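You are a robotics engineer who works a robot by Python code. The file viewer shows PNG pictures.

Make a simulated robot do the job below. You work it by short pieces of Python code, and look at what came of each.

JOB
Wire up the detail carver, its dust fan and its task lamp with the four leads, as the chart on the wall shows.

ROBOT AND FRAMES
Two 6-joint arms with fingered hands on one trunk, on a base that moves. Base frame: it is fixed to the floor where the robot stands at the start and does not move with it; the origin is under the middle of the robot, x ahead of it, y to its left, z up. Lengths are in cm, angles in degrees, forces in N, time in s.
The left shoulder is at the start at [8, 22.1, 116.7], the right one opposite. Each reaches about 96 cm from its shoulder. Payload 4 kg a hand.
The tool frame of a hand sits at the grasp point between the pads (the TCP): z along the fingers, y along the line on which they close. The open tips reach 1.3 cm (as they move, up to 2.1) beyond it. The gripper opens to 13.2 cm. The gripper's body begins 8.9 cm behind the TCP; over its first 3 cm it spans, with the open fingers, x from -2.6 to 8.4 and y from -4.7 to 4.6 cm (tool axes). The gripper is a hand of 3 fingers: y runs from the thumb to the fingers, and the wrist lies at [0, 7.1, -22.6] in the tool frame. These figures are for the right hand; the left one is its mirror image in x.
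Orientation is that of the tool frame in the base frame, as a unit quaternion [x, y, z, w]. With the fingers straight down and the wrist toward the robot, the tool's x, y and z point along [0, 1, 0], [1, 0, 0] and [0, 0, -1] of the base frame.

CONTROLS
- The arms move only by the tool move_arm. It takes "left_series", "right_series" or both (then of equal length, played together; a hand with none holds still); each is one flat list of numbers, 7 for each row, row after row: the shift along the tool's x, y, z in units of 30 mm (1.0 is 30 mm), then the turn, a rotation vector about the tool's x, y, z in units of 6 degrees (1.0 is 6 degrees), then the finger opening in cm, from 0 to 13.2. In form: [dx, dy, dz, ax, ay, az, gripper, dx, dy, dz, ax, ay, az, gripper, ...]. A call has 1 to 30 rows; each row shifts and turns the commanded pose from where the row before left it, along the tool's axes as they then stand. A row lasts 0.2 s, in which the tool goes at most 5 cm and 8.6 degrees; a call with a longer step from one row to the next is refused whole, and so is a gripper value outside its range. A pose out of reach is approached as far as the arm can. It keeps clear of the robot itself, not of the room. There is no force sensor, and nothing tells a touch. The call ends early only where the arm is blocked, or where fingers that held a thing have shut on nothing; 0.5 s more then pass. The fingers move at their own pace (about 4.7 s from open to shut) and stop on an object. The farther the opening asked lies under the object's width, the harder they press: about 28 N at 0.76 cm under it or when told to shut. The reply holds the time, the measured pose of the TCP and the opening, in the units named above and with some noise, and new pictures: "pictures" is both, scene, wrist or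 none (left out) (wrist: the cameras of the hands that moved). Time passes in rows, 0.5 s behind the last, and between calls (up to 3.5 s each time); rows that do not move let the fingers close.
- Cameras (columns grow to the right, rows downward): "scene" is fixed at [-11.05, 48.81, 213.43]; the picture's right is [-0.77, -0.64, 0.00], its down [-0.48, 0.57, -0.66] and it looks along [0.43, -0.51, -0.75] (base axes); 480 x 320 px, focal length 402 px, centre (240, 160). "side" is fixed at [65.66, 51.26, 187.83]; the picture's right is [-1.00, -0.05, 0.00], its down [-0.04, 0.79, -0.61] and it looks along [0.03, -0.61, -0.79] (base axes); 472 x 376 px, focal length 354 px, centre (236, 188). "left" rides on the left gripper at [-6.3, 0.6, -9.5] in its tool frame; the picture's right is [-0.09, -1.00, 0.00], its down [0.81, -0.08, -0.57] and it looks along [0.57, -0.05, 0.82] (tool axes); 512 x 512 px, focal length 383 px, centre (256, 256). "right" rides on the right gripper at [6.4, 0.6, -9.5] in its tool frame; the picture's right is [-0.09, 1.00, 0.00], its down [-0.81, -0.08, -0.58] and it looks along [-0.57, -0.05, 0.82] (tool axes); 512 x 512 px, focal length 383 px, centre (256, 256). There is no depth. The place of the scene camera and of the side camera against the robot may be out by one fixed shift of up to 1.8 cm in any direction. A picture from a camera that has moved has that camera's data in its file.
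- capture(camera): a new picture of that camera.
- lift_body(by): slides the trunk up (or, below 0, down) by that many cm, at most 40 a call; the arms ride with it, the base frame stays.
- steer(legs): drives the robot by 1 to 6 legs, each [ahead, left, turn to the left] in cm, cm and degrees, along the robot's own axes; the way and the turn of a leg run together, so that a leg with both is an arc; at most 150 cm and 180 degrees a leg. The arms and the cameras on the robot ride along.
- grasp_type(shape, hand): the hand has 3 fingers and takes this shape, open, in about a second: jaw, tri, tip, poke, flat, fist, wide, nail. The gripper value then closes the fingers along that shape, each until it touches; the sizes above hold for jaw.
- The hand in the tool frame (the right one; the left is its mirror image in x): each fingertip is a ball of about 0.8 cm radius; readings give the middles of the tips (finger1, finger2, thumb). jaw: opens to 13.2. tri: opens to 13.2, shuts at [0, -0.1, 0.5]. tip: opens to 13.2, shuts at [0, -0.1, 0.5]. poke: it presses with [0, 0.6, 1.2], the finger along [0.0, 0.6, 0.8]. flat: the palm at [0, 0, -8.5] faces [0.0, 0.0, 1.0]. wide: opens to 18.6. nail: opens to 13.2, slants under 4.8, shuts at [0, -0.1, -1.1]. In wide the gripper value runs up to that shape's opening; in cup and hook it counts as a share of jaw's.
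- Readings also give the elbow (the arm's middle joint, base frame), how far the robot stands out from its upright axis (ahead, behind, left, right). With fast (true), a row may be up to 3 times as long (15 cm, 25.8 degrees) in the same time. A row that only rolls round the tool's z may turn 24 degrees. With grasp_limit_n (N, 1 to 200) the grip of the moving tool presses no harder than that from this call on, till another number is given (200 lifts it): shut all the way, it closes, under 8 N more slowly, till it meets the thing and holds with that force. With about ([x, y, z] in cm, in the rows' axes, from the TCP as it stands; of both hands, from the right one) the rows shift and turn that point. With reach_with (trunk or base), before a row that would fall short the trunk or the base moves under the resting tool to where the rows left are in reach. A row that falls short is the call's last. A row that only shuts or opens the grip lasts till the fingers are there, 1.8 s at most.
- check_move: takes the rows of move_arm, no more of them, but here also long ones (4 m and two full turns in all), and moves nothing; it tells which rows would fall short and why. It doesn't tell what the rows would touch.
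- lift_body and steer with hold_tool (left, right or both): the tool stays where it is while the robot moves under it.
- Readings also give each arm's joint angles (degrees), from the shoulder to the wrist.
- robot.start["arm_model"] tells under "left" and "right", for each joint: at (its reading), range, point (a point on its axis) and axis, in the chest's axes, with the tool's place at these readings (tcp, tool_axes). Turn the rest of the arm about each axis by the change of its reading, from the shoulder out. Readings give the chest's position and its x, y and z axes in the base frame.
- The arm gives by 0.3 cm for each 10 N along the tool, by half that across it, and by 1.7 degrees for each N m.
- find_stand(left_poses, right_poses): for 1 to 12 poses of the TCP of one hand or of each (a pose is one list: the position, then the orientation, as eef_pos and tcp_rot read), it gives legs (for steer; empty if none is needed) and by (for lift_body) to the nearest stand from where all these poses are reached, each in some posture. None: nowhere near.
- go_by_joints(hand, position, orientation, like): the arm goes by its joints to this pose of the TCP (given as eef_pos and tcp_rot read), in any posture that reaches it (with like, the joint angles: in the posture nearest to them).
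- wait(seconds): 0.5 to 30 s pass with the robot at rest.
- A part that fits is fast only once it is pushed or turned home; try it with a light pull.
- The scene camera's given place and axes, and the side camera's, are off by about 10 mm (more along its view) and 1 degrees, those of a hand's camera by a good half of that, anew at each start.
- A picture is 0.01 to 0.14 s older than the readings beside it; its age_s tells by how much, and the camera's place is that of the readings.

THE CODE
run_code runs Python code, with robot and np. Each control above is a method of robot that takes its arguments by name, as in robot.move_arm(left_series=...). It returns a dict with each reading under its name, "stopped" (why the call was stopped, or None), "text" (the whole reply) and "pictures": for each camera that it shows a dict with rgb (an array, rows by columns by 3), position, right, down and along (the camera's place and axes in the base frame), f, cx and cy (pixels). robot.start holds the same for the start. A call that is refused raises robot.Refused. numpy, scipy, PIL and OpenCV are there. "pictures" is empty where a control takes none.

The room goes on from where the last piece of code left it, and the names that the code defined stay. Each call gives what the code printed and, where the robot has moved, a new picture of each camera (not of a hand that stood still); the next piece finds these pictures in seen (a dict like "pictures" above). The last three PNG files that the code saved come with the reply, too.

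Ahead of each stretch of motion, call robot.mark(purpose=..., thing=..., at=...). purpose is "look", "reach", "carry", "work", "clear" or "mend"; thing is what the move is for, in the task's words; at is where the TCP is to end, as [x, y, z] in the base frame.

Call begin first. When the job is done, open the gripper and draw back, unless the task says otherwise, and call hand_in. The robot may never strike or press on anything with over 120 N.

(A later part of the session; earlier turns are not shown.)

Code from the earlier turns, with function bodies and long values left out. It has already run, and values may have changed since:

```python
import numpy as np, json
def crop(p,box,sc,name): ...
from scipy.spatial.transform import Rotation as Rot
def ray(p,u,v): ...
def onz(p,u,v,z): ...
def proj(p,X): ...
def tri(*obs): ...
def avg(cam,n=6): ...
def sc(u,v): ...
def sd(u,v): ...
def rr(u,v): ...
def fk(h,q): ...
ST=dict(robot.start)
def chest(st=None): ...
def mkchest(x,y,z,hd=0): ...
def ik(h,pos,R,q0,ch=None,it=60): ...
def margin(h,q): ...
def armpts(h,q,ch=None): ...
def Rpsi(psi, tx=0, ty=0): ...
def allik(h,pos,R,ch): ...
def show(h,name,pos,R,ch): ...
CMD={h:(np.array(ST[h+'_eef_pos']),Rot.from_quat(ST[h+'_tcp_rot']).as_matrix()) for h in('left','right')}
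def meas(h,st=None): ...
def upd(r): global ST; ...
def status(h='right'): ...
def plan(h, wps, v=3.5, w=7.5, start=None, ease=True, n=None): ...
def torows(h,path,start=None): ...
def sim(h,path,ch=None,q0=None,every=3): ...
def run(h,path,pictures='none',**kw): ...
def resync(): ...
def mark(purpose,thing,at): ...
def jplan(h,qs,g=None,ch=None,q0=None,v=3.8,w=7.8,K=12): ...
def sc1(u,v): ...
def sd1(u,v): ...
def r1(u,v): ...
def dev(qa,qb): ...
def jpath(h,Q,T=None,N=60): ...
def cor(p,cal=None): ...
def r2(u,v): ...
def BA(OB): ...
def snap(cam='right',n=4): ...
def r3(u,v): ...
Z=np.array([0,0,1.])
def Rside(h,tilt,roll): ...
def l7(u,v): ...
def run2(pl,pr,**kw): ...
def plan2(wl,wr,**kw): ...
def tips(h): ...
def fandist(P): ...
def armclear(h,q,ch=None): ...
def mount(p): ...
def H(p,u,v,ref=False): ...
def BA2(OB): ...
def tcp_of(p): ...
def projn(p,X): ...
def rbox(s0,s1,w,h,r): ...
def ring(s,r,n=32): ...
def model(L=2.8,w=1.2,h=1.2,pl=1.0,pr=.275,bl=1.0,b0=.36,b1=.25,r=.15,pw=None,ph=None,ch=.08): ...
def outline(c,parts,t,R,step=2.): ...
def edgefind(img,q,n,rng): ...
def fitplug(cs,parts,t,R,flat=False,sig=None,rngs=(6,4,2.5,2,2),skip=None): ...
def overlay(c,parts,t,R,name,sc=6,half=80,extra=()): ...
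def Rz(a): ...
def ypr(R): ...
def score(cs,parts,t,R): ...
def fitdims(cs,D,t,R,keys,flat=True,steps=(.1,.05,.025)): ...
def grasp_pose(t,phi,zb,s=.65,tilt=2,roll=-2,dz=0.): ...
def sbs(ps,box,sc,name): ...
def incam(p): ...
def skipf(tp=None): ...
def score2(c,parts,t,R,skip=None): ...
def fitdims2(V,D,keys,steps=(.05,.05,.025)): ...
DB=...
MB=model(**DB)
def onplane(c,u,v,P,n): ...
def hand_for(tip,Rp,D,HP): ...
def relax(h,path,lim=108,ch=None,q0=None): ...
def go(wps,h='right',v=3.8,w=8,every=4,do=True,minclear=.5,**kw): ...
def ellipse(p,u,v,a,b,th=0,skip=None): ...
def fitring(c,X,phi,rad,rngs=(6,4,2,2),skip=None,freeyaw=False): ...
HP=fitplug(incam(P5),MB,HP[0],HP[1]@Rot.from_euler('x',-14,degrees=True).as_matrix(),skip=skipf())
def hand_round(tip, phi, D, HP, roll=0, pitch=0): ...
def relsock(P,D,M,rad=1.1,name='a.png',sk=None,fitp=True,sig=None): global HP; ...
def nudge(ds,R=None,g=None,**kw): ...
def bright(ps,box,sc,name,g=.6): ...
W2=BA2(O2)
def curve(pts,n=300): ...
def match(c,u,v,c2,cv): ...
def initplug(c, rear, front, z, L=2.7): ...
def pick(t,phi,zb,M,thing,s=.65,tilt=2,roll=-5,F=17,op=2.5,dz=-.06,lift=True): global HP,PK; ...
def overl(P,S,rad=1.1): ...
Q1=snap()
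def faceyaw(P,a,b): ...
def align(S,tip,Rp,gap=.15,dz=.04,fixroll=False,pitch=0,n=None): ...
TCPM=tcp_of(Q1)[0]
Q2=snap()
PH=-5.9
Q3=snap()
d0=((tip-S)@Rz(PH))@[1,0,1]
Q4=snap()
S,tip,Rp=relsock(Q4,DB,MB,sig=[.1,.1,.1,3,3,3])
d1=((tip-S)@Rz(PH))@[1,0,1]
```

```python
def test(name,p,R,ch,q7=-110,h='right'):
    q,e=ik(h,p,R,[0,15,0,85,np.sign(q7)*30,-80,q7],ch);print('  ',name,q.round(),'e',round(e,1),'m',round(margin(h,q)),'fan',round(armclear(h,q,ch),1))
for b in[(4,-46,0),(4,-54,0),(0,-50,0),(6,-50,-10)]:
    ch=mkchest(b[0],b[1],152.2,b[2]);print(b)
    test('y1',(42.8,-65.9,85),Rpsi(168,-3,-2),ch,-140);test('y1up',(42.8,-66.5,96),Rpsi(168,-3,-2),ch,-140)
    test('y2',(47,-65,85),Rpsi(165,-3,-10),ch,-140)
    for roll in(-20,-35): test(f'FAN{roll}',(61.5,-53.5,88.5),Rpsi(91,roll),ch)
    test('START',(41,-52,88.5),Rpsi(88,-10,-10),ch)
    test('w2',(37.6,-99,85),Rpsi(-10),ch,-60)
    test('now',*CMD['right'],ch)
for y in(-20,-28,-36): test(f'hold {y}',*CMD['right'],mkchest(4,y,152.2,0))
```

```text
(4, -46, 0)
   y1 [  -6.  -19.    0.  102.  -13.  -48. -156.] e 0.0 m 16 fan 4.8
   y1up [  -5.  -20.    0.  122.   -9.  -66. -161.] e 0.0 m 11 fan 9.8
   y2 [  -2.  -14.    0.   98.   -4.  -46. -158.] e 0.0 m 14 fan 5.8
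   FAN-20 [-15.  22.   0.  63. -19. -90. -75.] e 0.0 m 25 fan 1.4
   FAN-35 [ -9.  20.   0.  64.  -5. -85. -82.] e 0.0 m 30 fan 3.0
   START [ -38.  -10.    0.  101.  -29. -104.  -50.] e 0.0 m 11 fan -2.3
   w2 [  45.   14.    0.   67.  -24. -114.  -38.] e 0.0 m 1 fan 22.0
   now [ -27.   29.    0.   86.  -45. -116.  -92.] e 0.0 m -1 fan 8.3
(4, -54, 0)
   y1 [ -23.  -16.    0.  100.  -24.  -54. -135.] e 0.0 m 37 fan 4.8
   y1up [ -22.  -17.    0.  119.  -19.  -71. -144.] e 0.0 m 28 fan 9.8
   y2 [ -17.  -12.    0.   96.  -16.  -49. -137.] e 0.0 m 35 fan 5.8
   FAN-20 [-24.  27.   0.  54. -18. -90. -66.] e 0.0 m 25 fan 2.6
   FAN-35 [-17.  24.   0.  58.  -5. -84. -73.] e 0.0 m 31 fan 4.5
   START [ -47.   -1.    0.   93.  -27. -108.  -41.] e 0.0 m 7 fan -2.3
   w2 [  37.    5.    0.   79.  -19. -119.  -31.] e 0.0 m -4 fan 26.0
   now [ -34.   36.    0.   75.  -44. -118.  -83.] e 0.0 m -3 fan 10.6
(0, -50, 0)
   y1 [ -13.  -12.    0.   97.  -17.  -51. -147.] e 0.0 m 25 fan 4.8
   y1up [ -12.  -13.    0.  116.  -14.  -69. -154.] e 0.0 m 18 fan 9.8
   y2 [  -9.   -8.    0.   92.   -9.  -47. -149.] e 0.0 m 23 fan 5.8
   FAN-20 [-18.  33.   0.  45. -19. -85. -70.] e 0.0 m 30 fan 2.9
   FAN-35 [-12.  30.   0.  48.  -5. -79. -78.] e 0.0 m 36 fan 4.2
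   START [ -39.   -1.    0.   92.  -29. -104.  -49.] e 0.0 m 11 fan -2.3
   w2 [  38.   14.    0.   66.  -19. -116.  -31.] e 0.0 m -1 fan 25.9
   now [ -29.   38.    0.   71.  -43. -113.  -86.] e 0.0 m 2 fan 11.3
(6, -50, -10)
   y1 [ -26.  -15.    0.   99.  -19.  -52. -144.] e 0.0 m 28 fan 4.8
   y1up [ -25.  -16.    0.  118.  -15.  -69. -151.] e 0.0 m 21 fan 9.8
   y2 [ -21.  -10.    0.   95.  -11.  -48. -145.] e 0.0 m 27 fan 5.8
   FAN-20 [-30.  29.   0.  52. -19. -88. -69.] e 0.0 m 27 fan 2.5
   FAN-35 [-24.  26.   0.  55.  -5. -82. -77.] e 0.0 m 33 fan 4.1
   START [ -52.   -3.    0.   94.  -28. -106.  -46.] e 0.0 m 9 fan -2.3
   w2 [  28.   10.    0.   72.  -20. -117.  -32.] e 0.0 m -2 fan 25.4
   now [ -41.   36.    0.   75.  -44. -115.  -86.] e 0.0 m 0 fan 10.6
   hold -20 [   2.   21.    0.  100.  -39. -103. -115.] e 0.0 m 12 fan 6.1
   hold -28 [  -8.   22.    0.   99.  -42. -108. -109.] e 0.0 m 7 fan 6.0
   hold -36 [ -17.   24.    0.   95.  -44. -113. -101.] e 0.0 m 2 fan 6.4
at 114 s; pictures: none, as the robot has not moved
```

```python
def drive(x,y,hd,**kw):
    b=ST['robot x, y, heading'];dh=hd-b[2];d=Rz(b[2]+dh/2).T@[x-b[0],y-b[1],0]/np.sinc(dh/360)
    keep=CMD['right']
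    r=upd(robot.steer(legs=[[float(d[0]),float(d[1]),float(dh)]],**kw));resync();status();return r
mark('reach','yellow lead, first plug',(42.8,-65.9,85))
r=drive(0,-50,0,hold_tool='right')
LL=snap('left');crop(LL,(0,0,512,512),2,'a.png')
```

```text
right t 125.4 pos [ 63.32 -49.84 110.48] err [0. 0. 0.] rot err [0. 0. 0.] grip 2.73 q [-28.9, 37.5, 0.0, 72.9, -43.1, -113.5, -85.9] chest [0.54, -49.58, 152.09] base [0.2, -49.89, -0.5] 
  tips [[1.26, 2.26, -1.12], [-1.25, 2.11, -1.12], [0.04, -2.31, -1.21]]
at 125 s; pictures: scene, left, side, a.png
```

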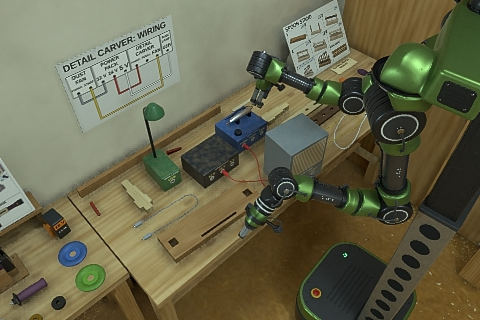

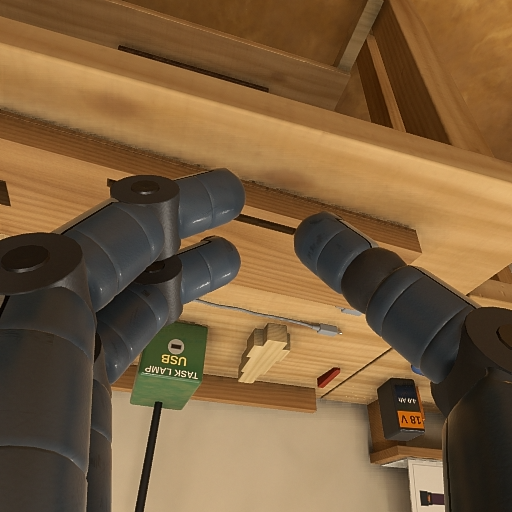

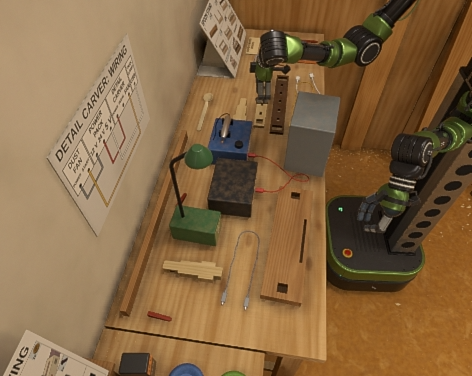

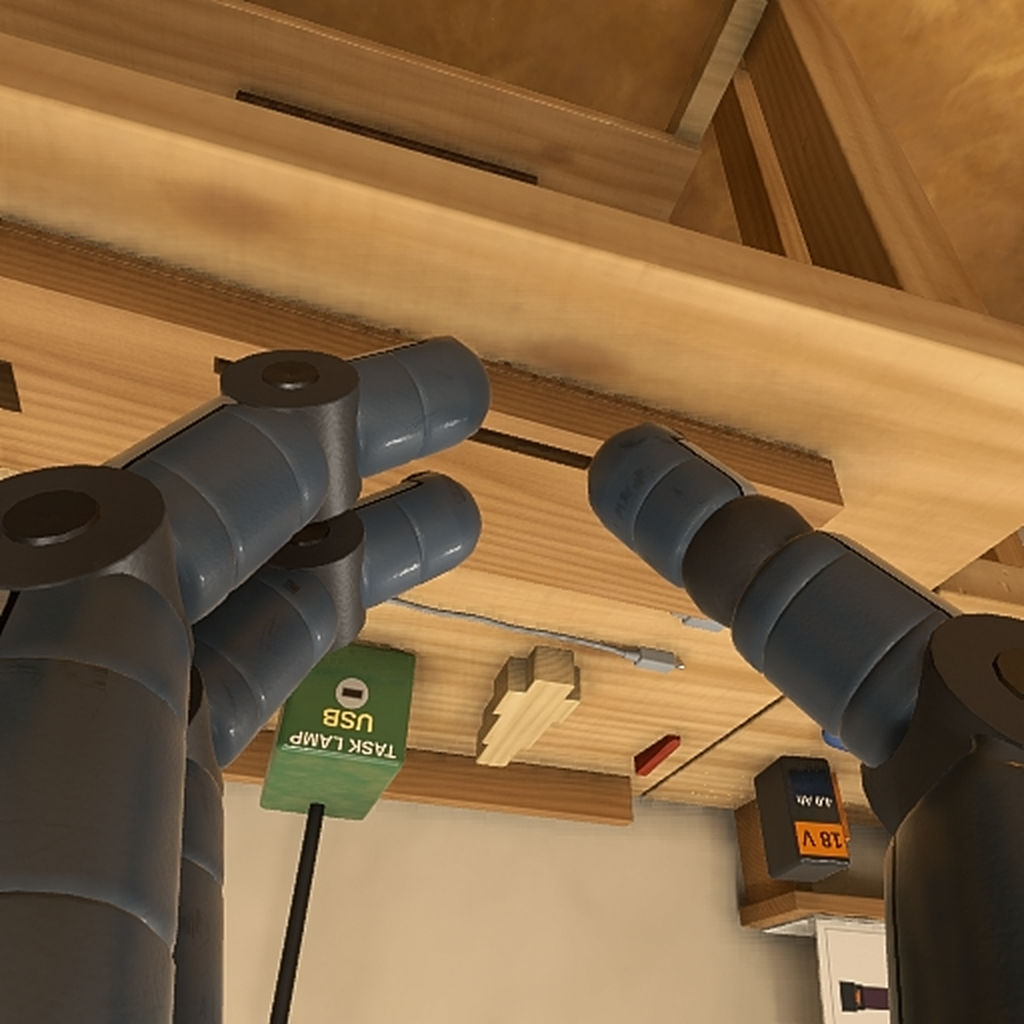

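```python
HS=[([x,1.9,-1.1],.85) for x in(-1.2,1.2)]+[([x,3.8,-2.2],1.05) for x in(-1.2,1.2)]+[([x,5.4,-4.8],1.15) for x in(-1.2,1.2)]+[([0,-2,-1.2],.85),([0,-3.7,-2.7],1),([0,-5.5,-5],1.15)]+[([0,y,-11.2],2.8) for y in(-2,0,2)]+[([0,0.3,-14.5],3.6),([0,2.6,-17.2],3.6),([0,7.1,-22.6],5.5)]+[([7,.6,z],1.6) for z in(-9.5,-11)]
HSP=np.array([h[0] for h in HS]);HSR=np.array([h[1] for h in HS])
_armclear=armclear
def armclear(h,q,ch=None):
    c,C=ch or chest();x,T,P,A=fk(h,q);pts_=(x+(HSP*([1,1,1] if h=='right' else [-1,1,1]))@T.T)@C.T+c
    return min(_armclear(h,q,ch),(fandist(pts_)-HSR).min())
a=W2['y1tip']-W2['y1boot'];phi=np.degrees(np.arctan2(a[1],a[0]));ty=W2['y1boot']+Rz(phi)[:,0];ty[2]=85.8;print(phi,ty)
pg,Rg=grasp_pose(ty,phi,85.2,.65,3,-2)
mark('reach','yellow lead, first plug',pg)
go([((58,-64,107),Rpsi(125)),((47,-68,98),Rpsi(158)),(pg+4*Z,Rg)])
Y1=snap();crop(Y1,(0,0,512,512),2,'b.png')
DY=dict(DB,pl=1.35,pr=.175,ch=.08);MY=model(**DY)
t,R=fitplug(cor(Y1),MY,ty,Rz(phi),flat=True,rngs=(12,9,6,4,2.5,2),skip=skipf());print(t,ypr(R));overlay(cor(Y1),MY,t,R,'a.png')
```

```text
77.85391633596356 [ 42.64 -66.65  85.8 ]
0 [ 63.1 -51.1 110.4] [ -28.   35.    0.   78.  -44. -111.  -89.] e 0.0 m 4 elb [ 30. -60. 123.] wr [ 59. -45. 133.]
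4 [ 58.5 -63.5 107.3] [ -17.   19.    0.   97.  -39. -100. -119.] e 0.0 m 15 elb [ 23. -67. 118.] wr [ 54. -58. 130.]
8 [ 48.4 -67.9  99.6] [ -12.   -4.    0.  113.  -24.  -77. -143.] e 0.0 m 29 elb [  9. -72. 114.] wr [ 42. -65. 122.]
12 [ 42.7 -65.9  89. ] [ -12.  -14.    0.  105.  -15.  -56. -150.] e 0.0 m 22 elb [  3. -73. 115.] wr [ 36. -66. 112.]
rows 13 margin 3.9 arm-fan 4.0 every row is in reach
right t 129.4 pos [ 42.79 -66.43  88.71] err [ 0.09 -0.49 -0.28] rot err [-0.42  0.15  0.19] grip 2.75 q [-11.7, -14.0, 0.0, 104.7, -14.8, -55.3, -151.0] chest [0.31, -49.73, 152.14] base [0.2, -49.88, -0.5] 
  tips [[1.26, 2.26, -1.12], [-1.25, 2.11, -1.12], [0.04, -2.31, -1.21]]
fit n 140 median px 0.18
[ 42.63 -66.59  85.46] [77.46  0.   -0.  ]
at 129 s; pictures: scene, right, side, b.png, a.png
```

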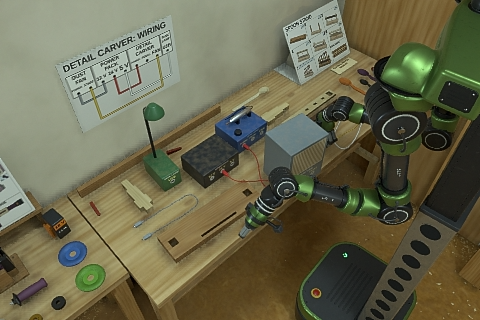

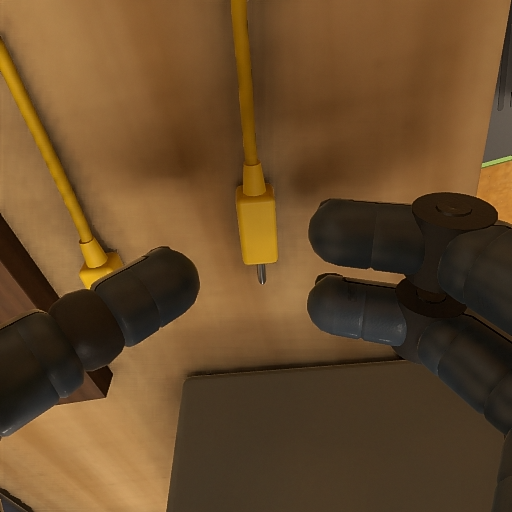

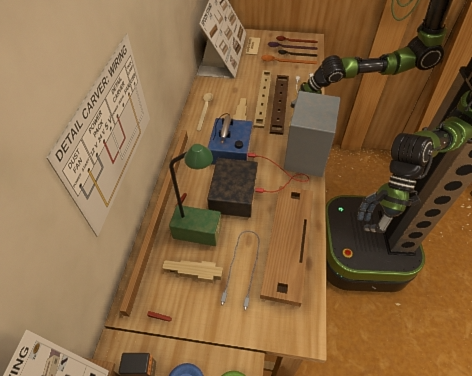

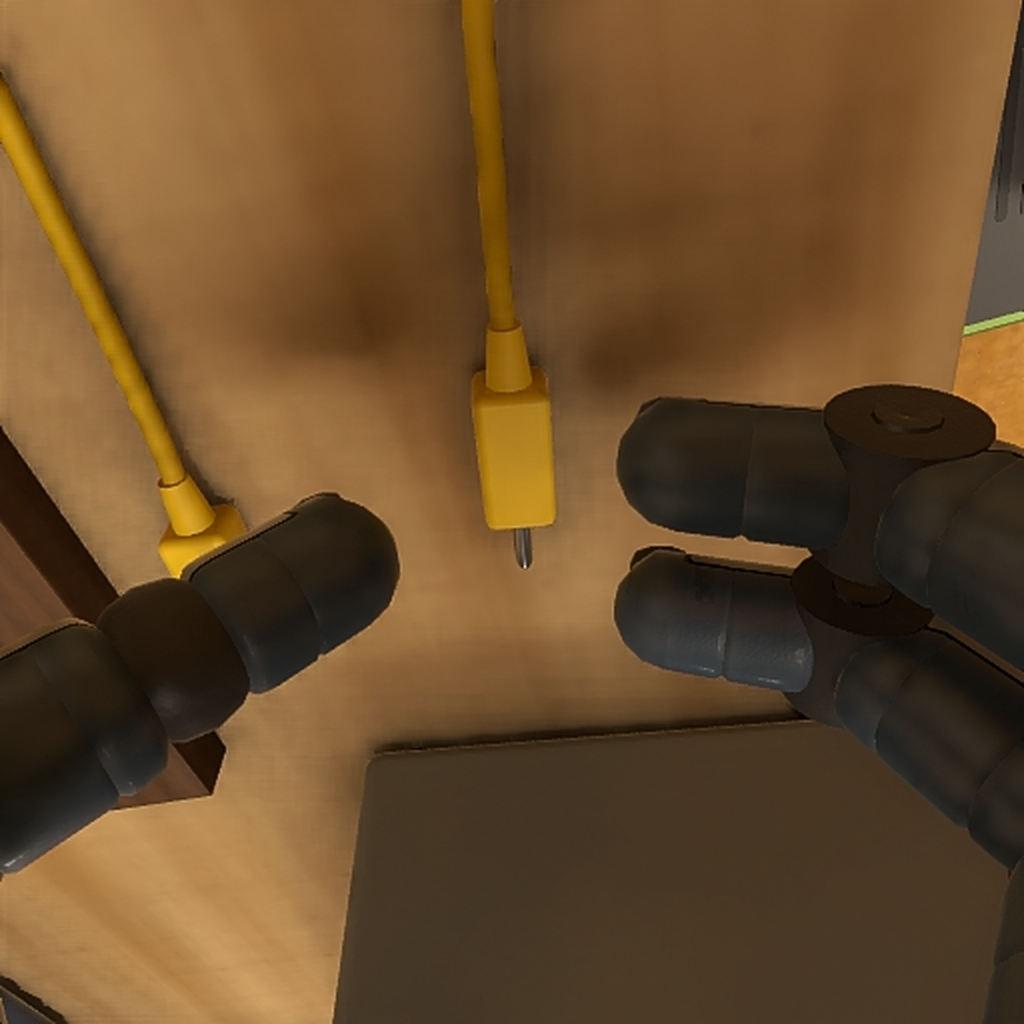

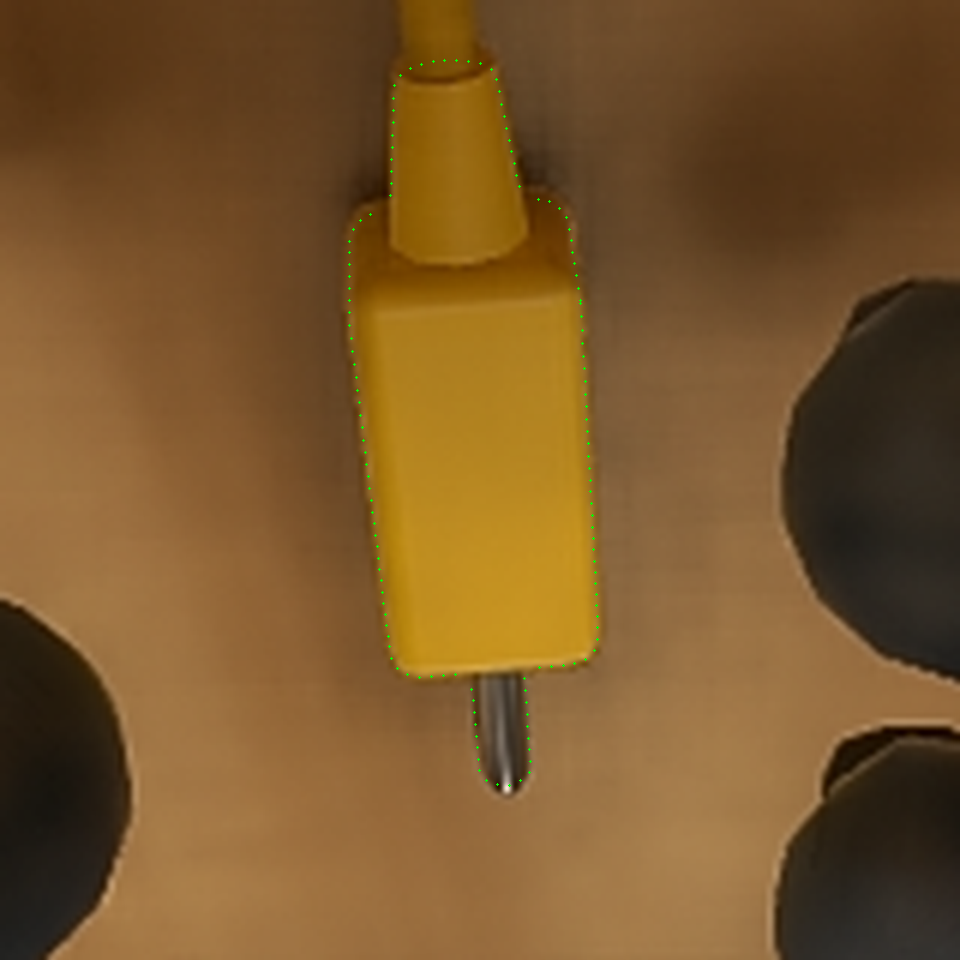

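```python
def rebase(P,k=1.):
    p=(tcp_of(P)[0]+P['tcp'][0])/2;R=Rot.from_matrix([tcp_of(P)[1],P['tcp'][1]]).mean().as_matrix();c=CMD['right'][0]
    CMD['right']=(c+k*(p-c),R)
rebase(Y1,.8)
DY=dict(DB,L=2.72,w=1.3,pl=1.42,pr=.175,ch=.1);MY=model(**DY)
t,R=fitplug(cor(Y1),MY,t,R,flat=True,skip=skipf());print(t,ypr(R))
pick(t,77.5,84.92,MY,'yellow lead, first plug',s=.8,tilt=7,roll=-3.5,dz=-.1)
```

```text
fit n 139 median px 0.16
[ 42.6  -66.7   85.57] [77.45 -0.   -0.  ]
right t 133.4 pos [ 42.62 -65.59  88.12] err [-0.07  0.17  0.16] rot err [ 0.27 -0.14 -0.16] grip 0.97 q [-9.6, -14.1, 0.0, 103.8, -9.5, -53.5, -152.2] chest [0.31, -49.74, 152.14] base [0.2, -49.88, -0.5] 
  tips [[1.22, 1.19, -1.1], [-1.19, 1.23, -1.16], [-0.06, -1.17, -1.26]]
fit n 82 median px 0.21
[ 0.78  0.03 -0.82] [-5.4   6.81 -7.86]
at 133 s; pictures: scene, right, side, a.png
```

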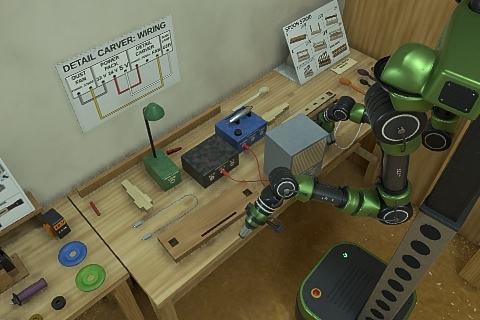

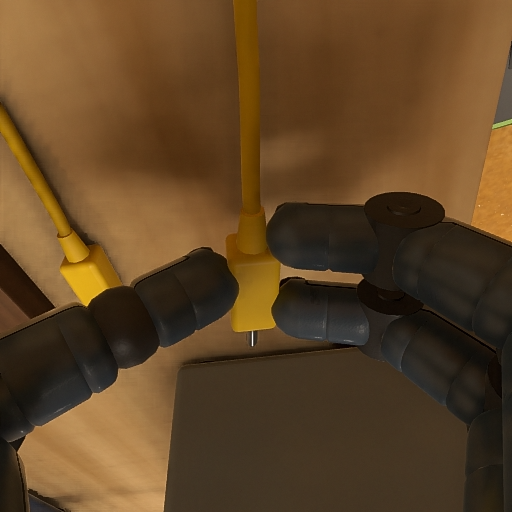

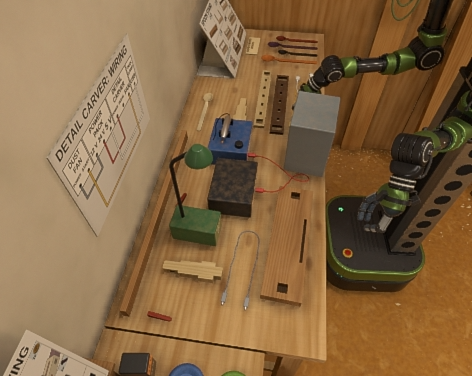

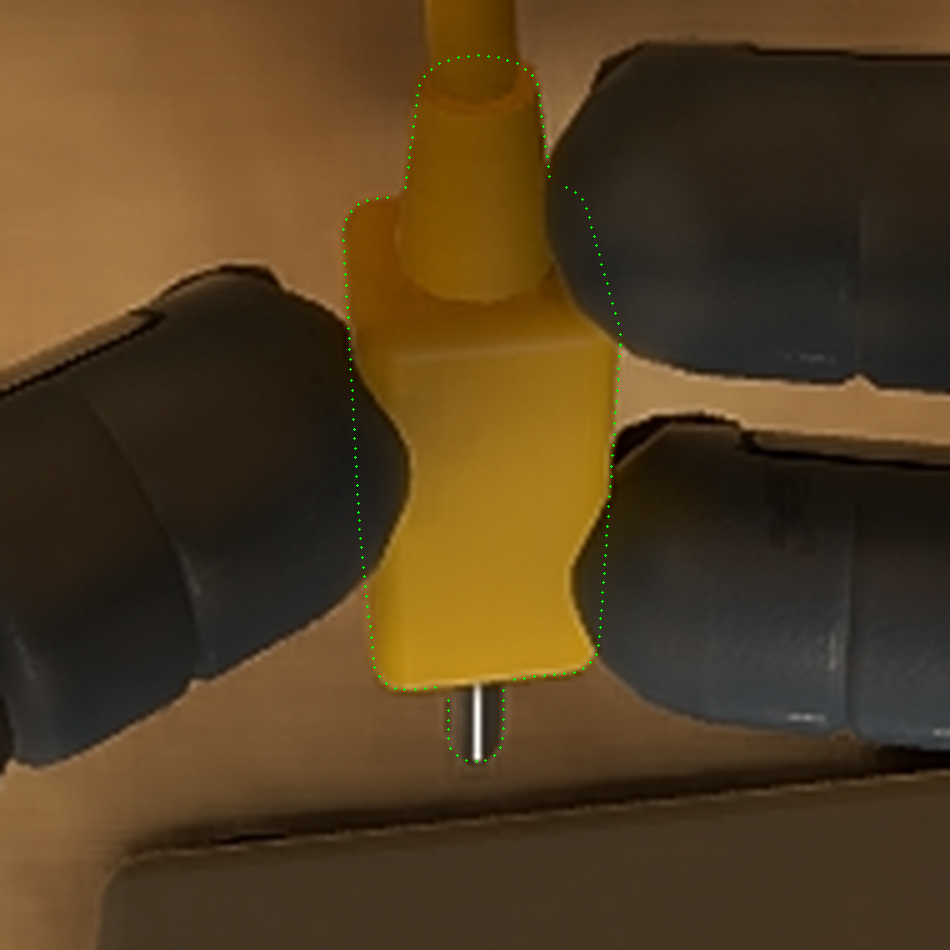

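```python
SK=np.array([65.55,-53.95,89.3]);PH=-5.9
pa,Ra_=hand_round(SK-1.4*Rz(PH)[:,0],PH,DY,HP,roll=25);print(pa,Ra_)
mark('carry','yellow lead, first plug to carver FAN',pa)
go([((45,-66.5,91),Rpsi(162,-5,-5)),((54,-64,92),Rpsi(130,-15,-5)),((60,-58,91.2),Rpsi(100,-24,-6)),(pa,Ra_)],v=2.8,w=6.5)
Y2=snap();overl(Y2,SK);S,tip,Rp=relsock(Y2,DY,MY);DD=snap('side');crop(DD,(230,60,340,170),8,'c.png')
```

```text
[ 60.94 -53.13  88.66] [[-0.99  0.    0.16]
 [ 0.07  0.91  0.41]
 [-0.15  0.41 -0.9 ]]
0 [ 43.5 -66.1  89.3] [  -9.  -12.    0.  104.  -11.  -57. -151.] e 0.0 m 21 elb [  4. -73. 115.] wr [ 38. -67. 112.]
4 [ 50.3 -65.5  91.8] [  -9.    2.    0.   95.  -18.  -73. -131.] e 0.0 m 41 elb [ 13. -71. 115.] wr [ 47. -66. 115.]
8 [ 56.3 -62.6  91.9] [ -10.   14.    0.   80.  -19.  -82. -107.] e 0.0 m 33 elb [ 21. -70. 117.] wr [ 54. -64. 115.]
12 [ 60.3 -56.9  90.8] [-14.  22.   0.  67. -17. -85. -79.] e 0.0 m 30 elb [ 25. -68. 119.] wr [ 58. -60. 114.]
14 [ 60.9 -53.1  88.7] [-18.  23.   0.  61. -18. -82. -65.] e 0.0 m 33 elb [ 25. -66. 119.] wr [ 57. -56. 112.]
rows 15 margin 20.9 arm-fan 1.0 every row is in reach
right t 136.9 pos [ 60.92 -52.98  88.96] err [-0.02  0.15  0.3 ] rot err [ 0.42 -0.24 -0.  ] grip 0.93 q [-18.4, 22.4, 0.0, 62.7, -17.3, -83.2, -65.1] chest [0.54, -49.74, 152.22] base [0.2, -49.88, -0.5] 
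  tips [[1.22, 1.19, -1.1], [-1.19, 1.23, -1.16], [0.01, -1.29, -1.35]]
fit n 85 median px 0.28
ring [ 65.56 -53.97  89.3   -5.9 ] n 80 med 0.05
in hand [ 0.82  0.01 -0.89] [-5.04  7.63 -5.36] tip [-3.26 -0.35 -0.34]
tip rel socket [-1.53  0.15  0.29] ypr [ 0.74  0.63 19.91] tcp-cmd [-0.07  0.13  0.29]
at 137 s; pictures: scene, right, side, b.png, a.png, c.png
```

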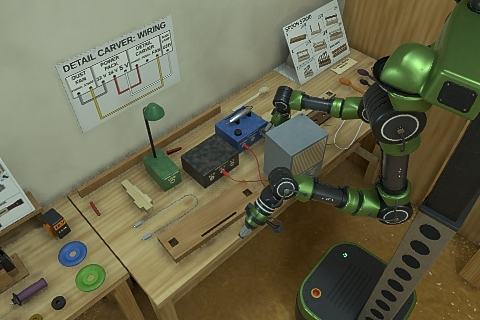

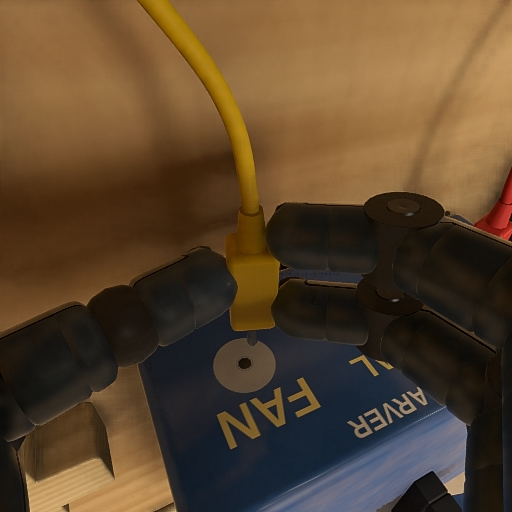

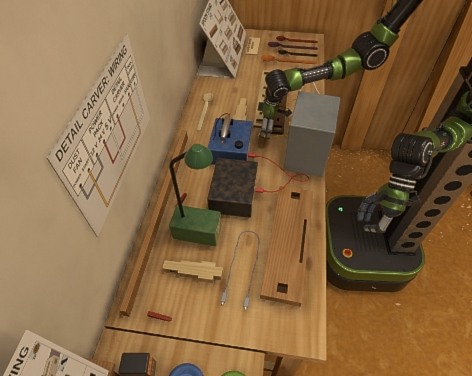

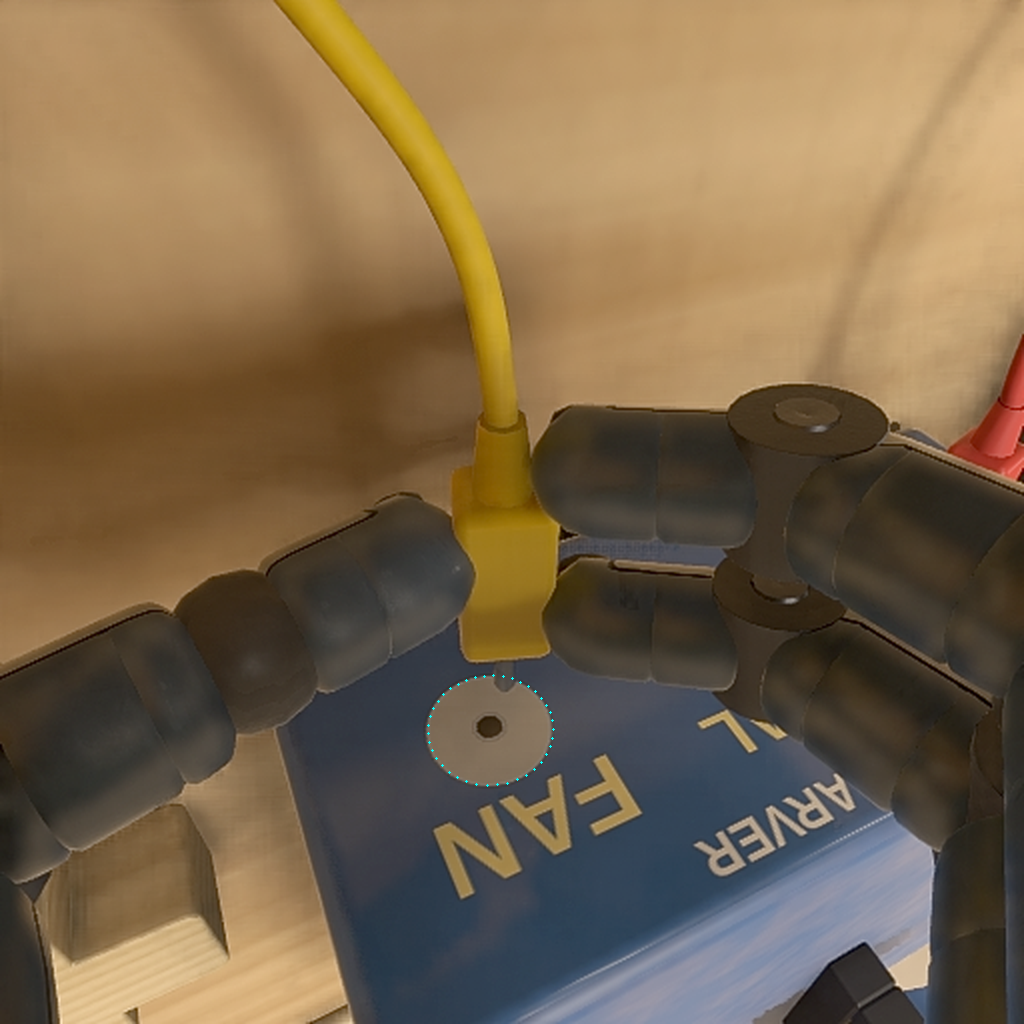

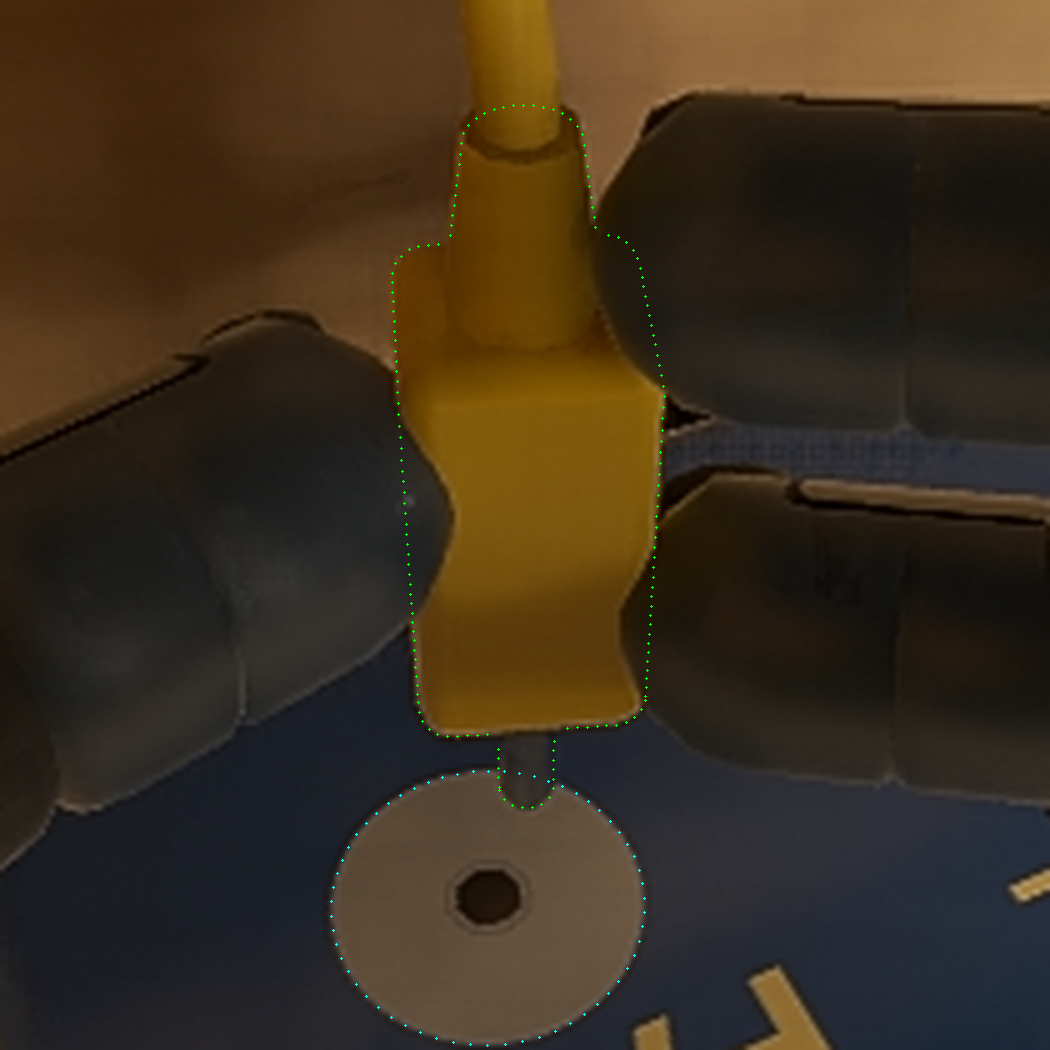

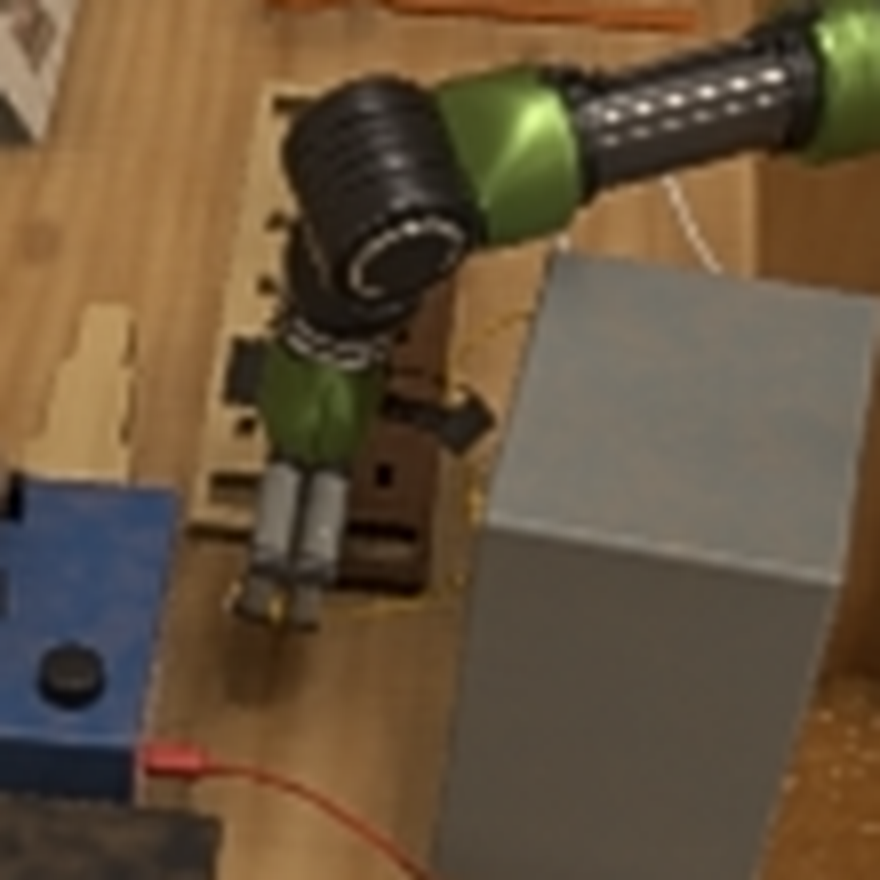

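```python
SK=S.copy();TCPM=tcp_of(Y2)[0]
mark('work','yellow lead, first plug into carver FAN',CMD['right'][0]+2.9*Rz(PH)[:,0])
align(S,tip,Rp,gap=.18,dz=0)
Y3=snap();S,tip,Rp=relsock(Y3,DY,MY,sig=[.1,.1,.1,3,3,3])
```

```text
right t 137.9 pos [ 62.29 -53.25  88.54] err [0.01 0.13 0.21] rot err [ 0.41 -0.11  0.27] grip 0.93 q [-17.8, 24.6, 0.0, 58.7, -17.6, -80.9, -64.4] chest [0.55, -49.76, 152.22] base [0.2, -49.88, -0.5] 
  tips [[1.22, 1.19, -1.1], [-1.19, 1.23, -1.16], [0.01, -1.29, -1.35]]
fit n 88 median px 0.25
ring [ 65.66 -53.9   89.22  -5.9 ] n 57 med 0.05
in hand [ 0.86  0.01 -0.88] [-4.87  6.7  -5.52] tip [-3.23 -0.34 -0.4 ]
tip rel socket [-0.15 -0.03  0.08] ypr [-0.15 -0.92 19.8 ] tcp-cmd [0.1  0.19 0.24]
at 138 s; pictures: scene, right, side, a.png
```

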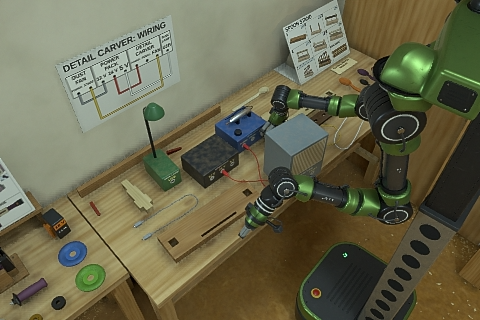

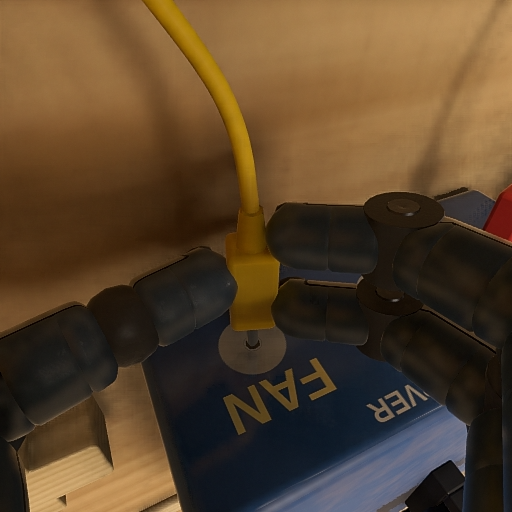

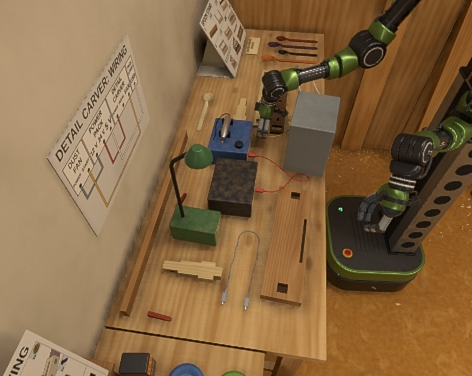

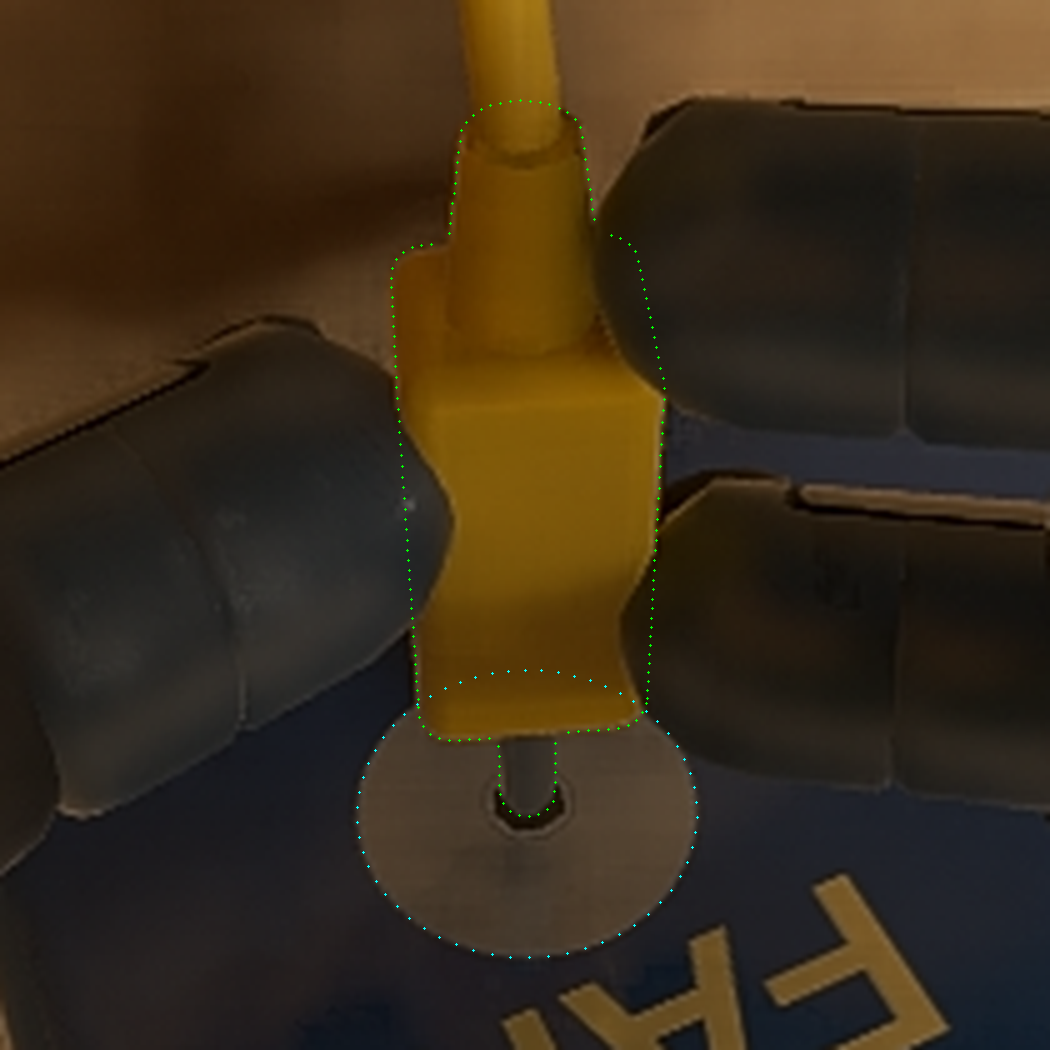

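```python
def quick(D,M,**kw):
    global S,tip,Rp,PQ,TCPM
    PQ=snap();S,tip,Rp=relsock(PQ,D,M,sig=[.1,.1,.1,3,3,3],**kw);TCPM=tcp_of(PQ)[0];return (tip-S)@Rz(PH)
nudge([(d,.03,-.07) for d in(.12,.35,.6,.85)]);e=quick(DY,MY)
if e[0]>.35:
    rem=1.42-e[0]+.45
    nudge([(d,0,0) for d in np.linspace(0,rem,6)[1:]]);e=quick(DY,MY)
```

```text
right t 139.3 pos [ 63.02 -53.24  88.55] err [-0.11  0.19  0.29] rot err [0.41 0.   0.3 ] grip 0.9 q [-17.4, 26.1, 0.0, 56.1, -17.7, -79.9, -64.5] chest [0.39, -49.56, 152.26] base [0.19, -49.88, -0.5] 
  tips [[1.22, 1.19, -1.1], [-1.19, 1.23, -1.16], [0.01, -1.29, -1.35]]
fit n 86 median px 0.19
ring [ 65.67 -53.86  89.37  -5.9 ] n 51 med 0.07
in hand [ 0.88 -0.01 -0.93] [-3.32  9.06 -5.99] tip [-3.2  -0.24 -0.28]
tip rel socket [ 0.51  0.07 -0.1 ] ypr [ 2.35  0.53 19.05] tcp-cmd [-0.07  0.16  0.36]
right t 140.8 pos [ 64.06 -53.35  88.6 ] err [-0.43  0.23  0.34] rot err [0.17 0.13 0.3 ] grip 0.85 q [-17.1, 28.8, 0.0, 51.5, -17.8, -78.2, -64.2] chest [0.12, -49.68, 152.17] base [0.18, -49.88, -0.5] 
  tips [[1.22, 1.19, -1.1], [-1.24, 1.13, -1.18], [-0.01, -1.21, -1.27]]
fit n 71 median px 0.17
ring [ 65.57 -53.79  89.28  -5.9 ] n 19 med 0.16
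in hand [ 0.94  0.01 -0.89] [-5.    7.08 -7.39] tip [-3.16 -0.35 -0.38]
tip rel socket [ 1.53  0.05 -0.11] ypr [ 0.05 -0.36 17.8 ] tcp-cmd [-0.47  0.33  0.22]
at 141 s; pictures: scene, right, side, a.png
```

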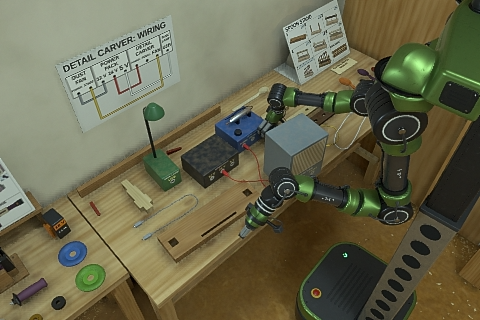

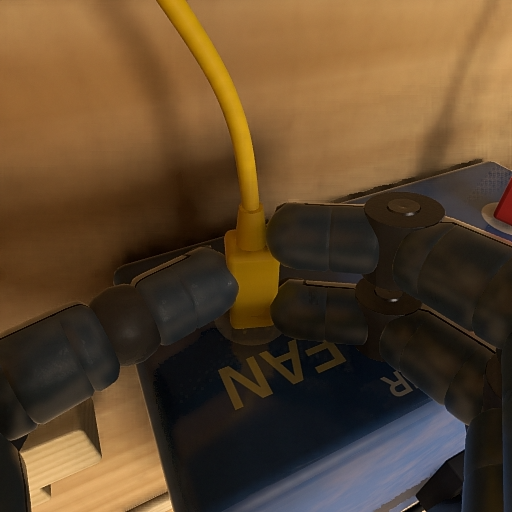

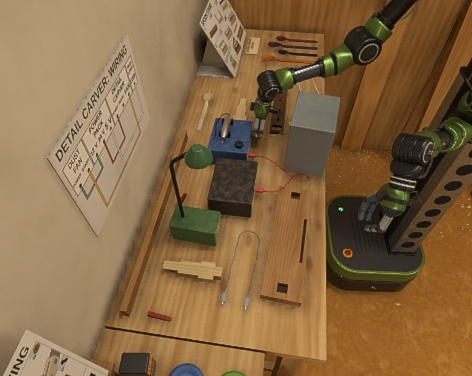

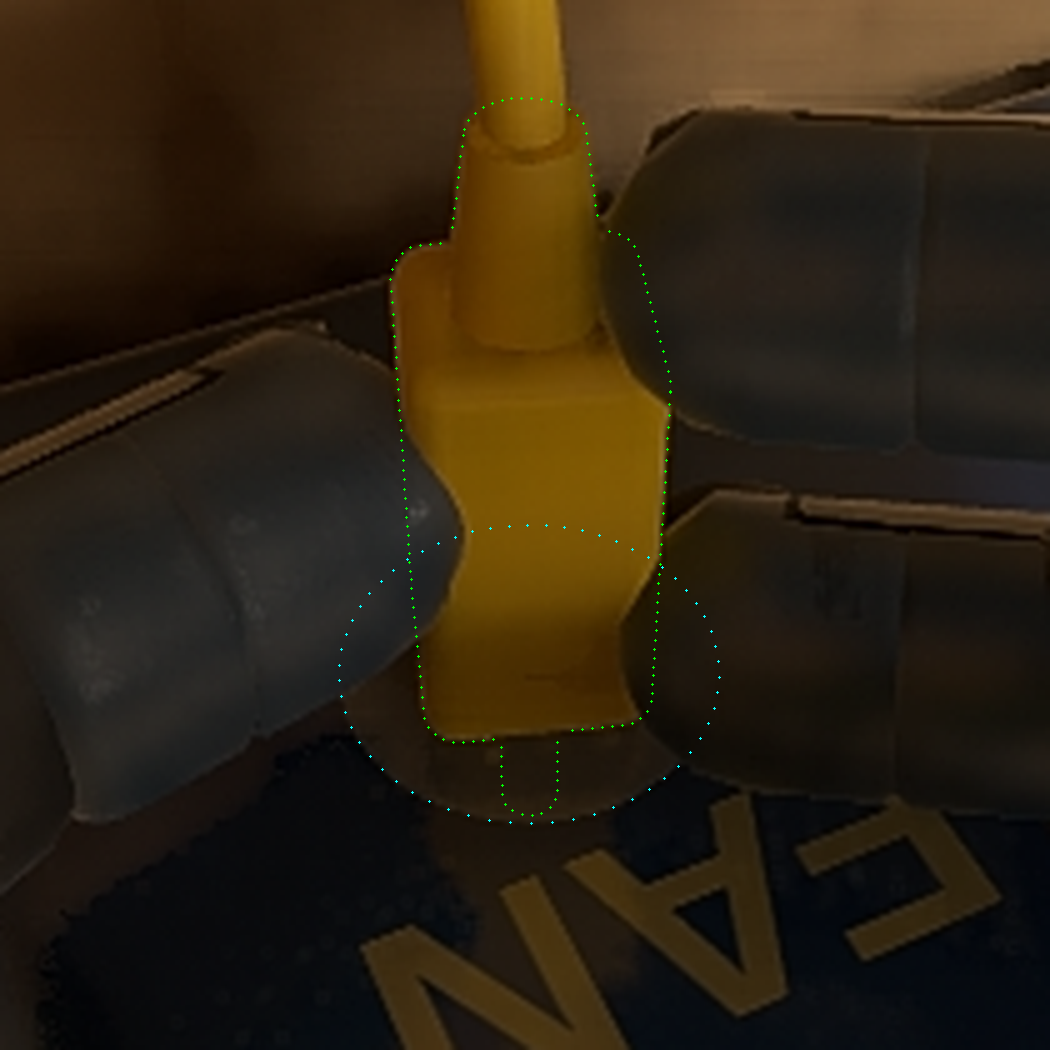

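```python
def pulltest(D,M,thing,back=.72,op=2.7,rel=.22):
    d0=((tip-S)@Rz(PH))@[1,0,1];Pa=PQ
    mark('work',thing+', light pull',CMD['right'][0]-back*Rz(PH)[:,0])
    nudge([(-back*.5,0,0),(-back*.88,0,0),(-back,0,0)]);d1=quick(D,M)@[1,0,1];print('depth',d0,d1)
    ok=abs(d1-d0)<.07;ps=[Pa,PQ]
    if ok:
        mark('clear',thing,CMD['right'][0]-6*CMD['right'][1][:,2])
        nudge([(rel,0,0)]*2,g=op);ps.append(snap())
    bright(ps,(205,265,305,385),5,'a.png');return ok
if pulltest(DY,MY,'yellow lead, first plug'):
    p0,R0_=CMD['right']
    mark('reach','white lead, first plug',(37.6,-99,85))
    go([(p0-2.5*R0_[:,2],),((61,-62,98),Rpsi(80,-22,-5)),((52,-74,103),Rpsi(35,-25,-5)),((44,-80,103),Rpsi(-5,-25,0))])
    W1=snap();crop(W1,(0,0,512,512),2,'b.png');DD=snap('side');crop(DD,(230,60,340,170),8,'c.png')
```

```text
right t 141.9 pos [ 63.89 -53.46  88.56] err [0.12 0.04 0.3 ] rot err [ 0.42 -0.2   0.14] grip 0.84 q [-17.2, 27.7, 0.0, 53.7, -17.8, -78.8, -64.3] chest [0.43, -49.62, 152.12] base [0.22, -49.88, -0.5] 
  tips [[1.22, 1.19, -1.1], [-1.19, 1.08, -1.08], [0.01, -1.28, -1.41]]
fit n 63 median px 0.18
ring [ 65.72 -53.89  89.27  -5.9 ] n 23 med 0.13
in hand [ 0.86  0.   -0.89] [-5.    7.81 -7.03] tip [-3.23 -0.35 -0.32]
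tip rel socket [ 1.41  0.02 -0.05] ypr [ 0.17  0.05 18.29] tcp-cmd [0.22 0.22 0.3 ]
depth 1.4204966348553674 1.3631042043473494
right t 142.9 pos [ 63.93 -53.45  88.57] err [-0.06  0.07  0.31] rot err [ 0.42 -0.2   0.14] grip 2.59 q [-17.2, 27.9, 0.0, 53.3, -17.7, -78.7, -64.3] chest [0.45, -49.64, 152.17] base [0.19, -49.88, -0.5] 
  tips [[1.26, 2.05, -1.09], [-1.2, 1.99, -1.11], [-0.01, -2.18, -1.18]]
0 [ 63.7 -54.2  90. ] [-16.  27.   0.  58. -18. -82. -66.] e 0.0 m 33 elb [ 27. -66. 120.] wr [ 60. -57. 113.]
4 [ 59.8 -64.2  99.3] [  -8.   17.    0.   88.  -19. -105.  -68.] e 0.0 m 10 elb [ 23. -70. 117.] wr [ 56. -66. 123.]
8 [ 53.4 -72.6 102.9] [   1.   -2.    0.  115.  -16. -103.  -47.] e 0.0 m 12 elb [ 10. -72. 115.] wr [ 43. -73. 124.]
12 [ 48.  -77.5 103. ] [  8. -21.   0. 125. -11. -81. -24.] e 0.0 m 22 elb [ -2. -70. 116.] wr [ 32. -75. 120.]
16 [ 46.1 -78.8 103. ] [ 11. -33.   0. 114. -15. -29.  -9.] e 0.0 m 33 elb [ -9. -68. 119.] wr [ 24. -75. 110.]
20 [ 44.9 -79.5 103. ] [ 16. -26.   0.  87.   0.  23. -19.] e 0.0 m 40 elb [ -4. -68. 117.] wr [ 22. -76.  97.]
24 [ 44.5 -79.8 103. ] [ 13. -34.   0. 109. -17. -15.   1.] e 0.01 m 32 elb [-10. -68. 119.] wr [ 22. -75. 106.]
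28 [ 44.2 -79.9 103. ] [ 12. -30.   0. 127.  -5. -68.  -9.] e 0.0 m 20 elb [ -7. -68. 118.] wr [ 26. -76. 118.]
32 [ 44. -80. 103.] [  13.  -11.    0.  126.   -3. -117.  -10.] e 0.0 m -2 elb [  5. -71. 115.] wr [ 36. -78. 125.]
34 [ 44. -80. 103.] [  13.   -3.    0.  120.   -3. -131.  -10.] e 0.0 m -16 elb [ 10. -72. 115.] wr [ 41. -80. 126.]
rows 35 margin -16.4 arm-fan 2.9 right hand would fall short: row 10, 11, 12, 13, 14, 18 (row 10: the arm would meet the robot's body; short by 0.4 cm and 7.0 degrees; no clear posture reaches the last pose from here; it does with the base -21.2 cm ahead and 21.2 to the left; it does with the tool turned by [-1.0, -15.0, 0.0] degrees about the base axes; with reach_with the robot looks for a place from which the rows are in reach)
NOT RUN
at 143 s; pictures: scene, right, side, a.png, b.png, c.png
```

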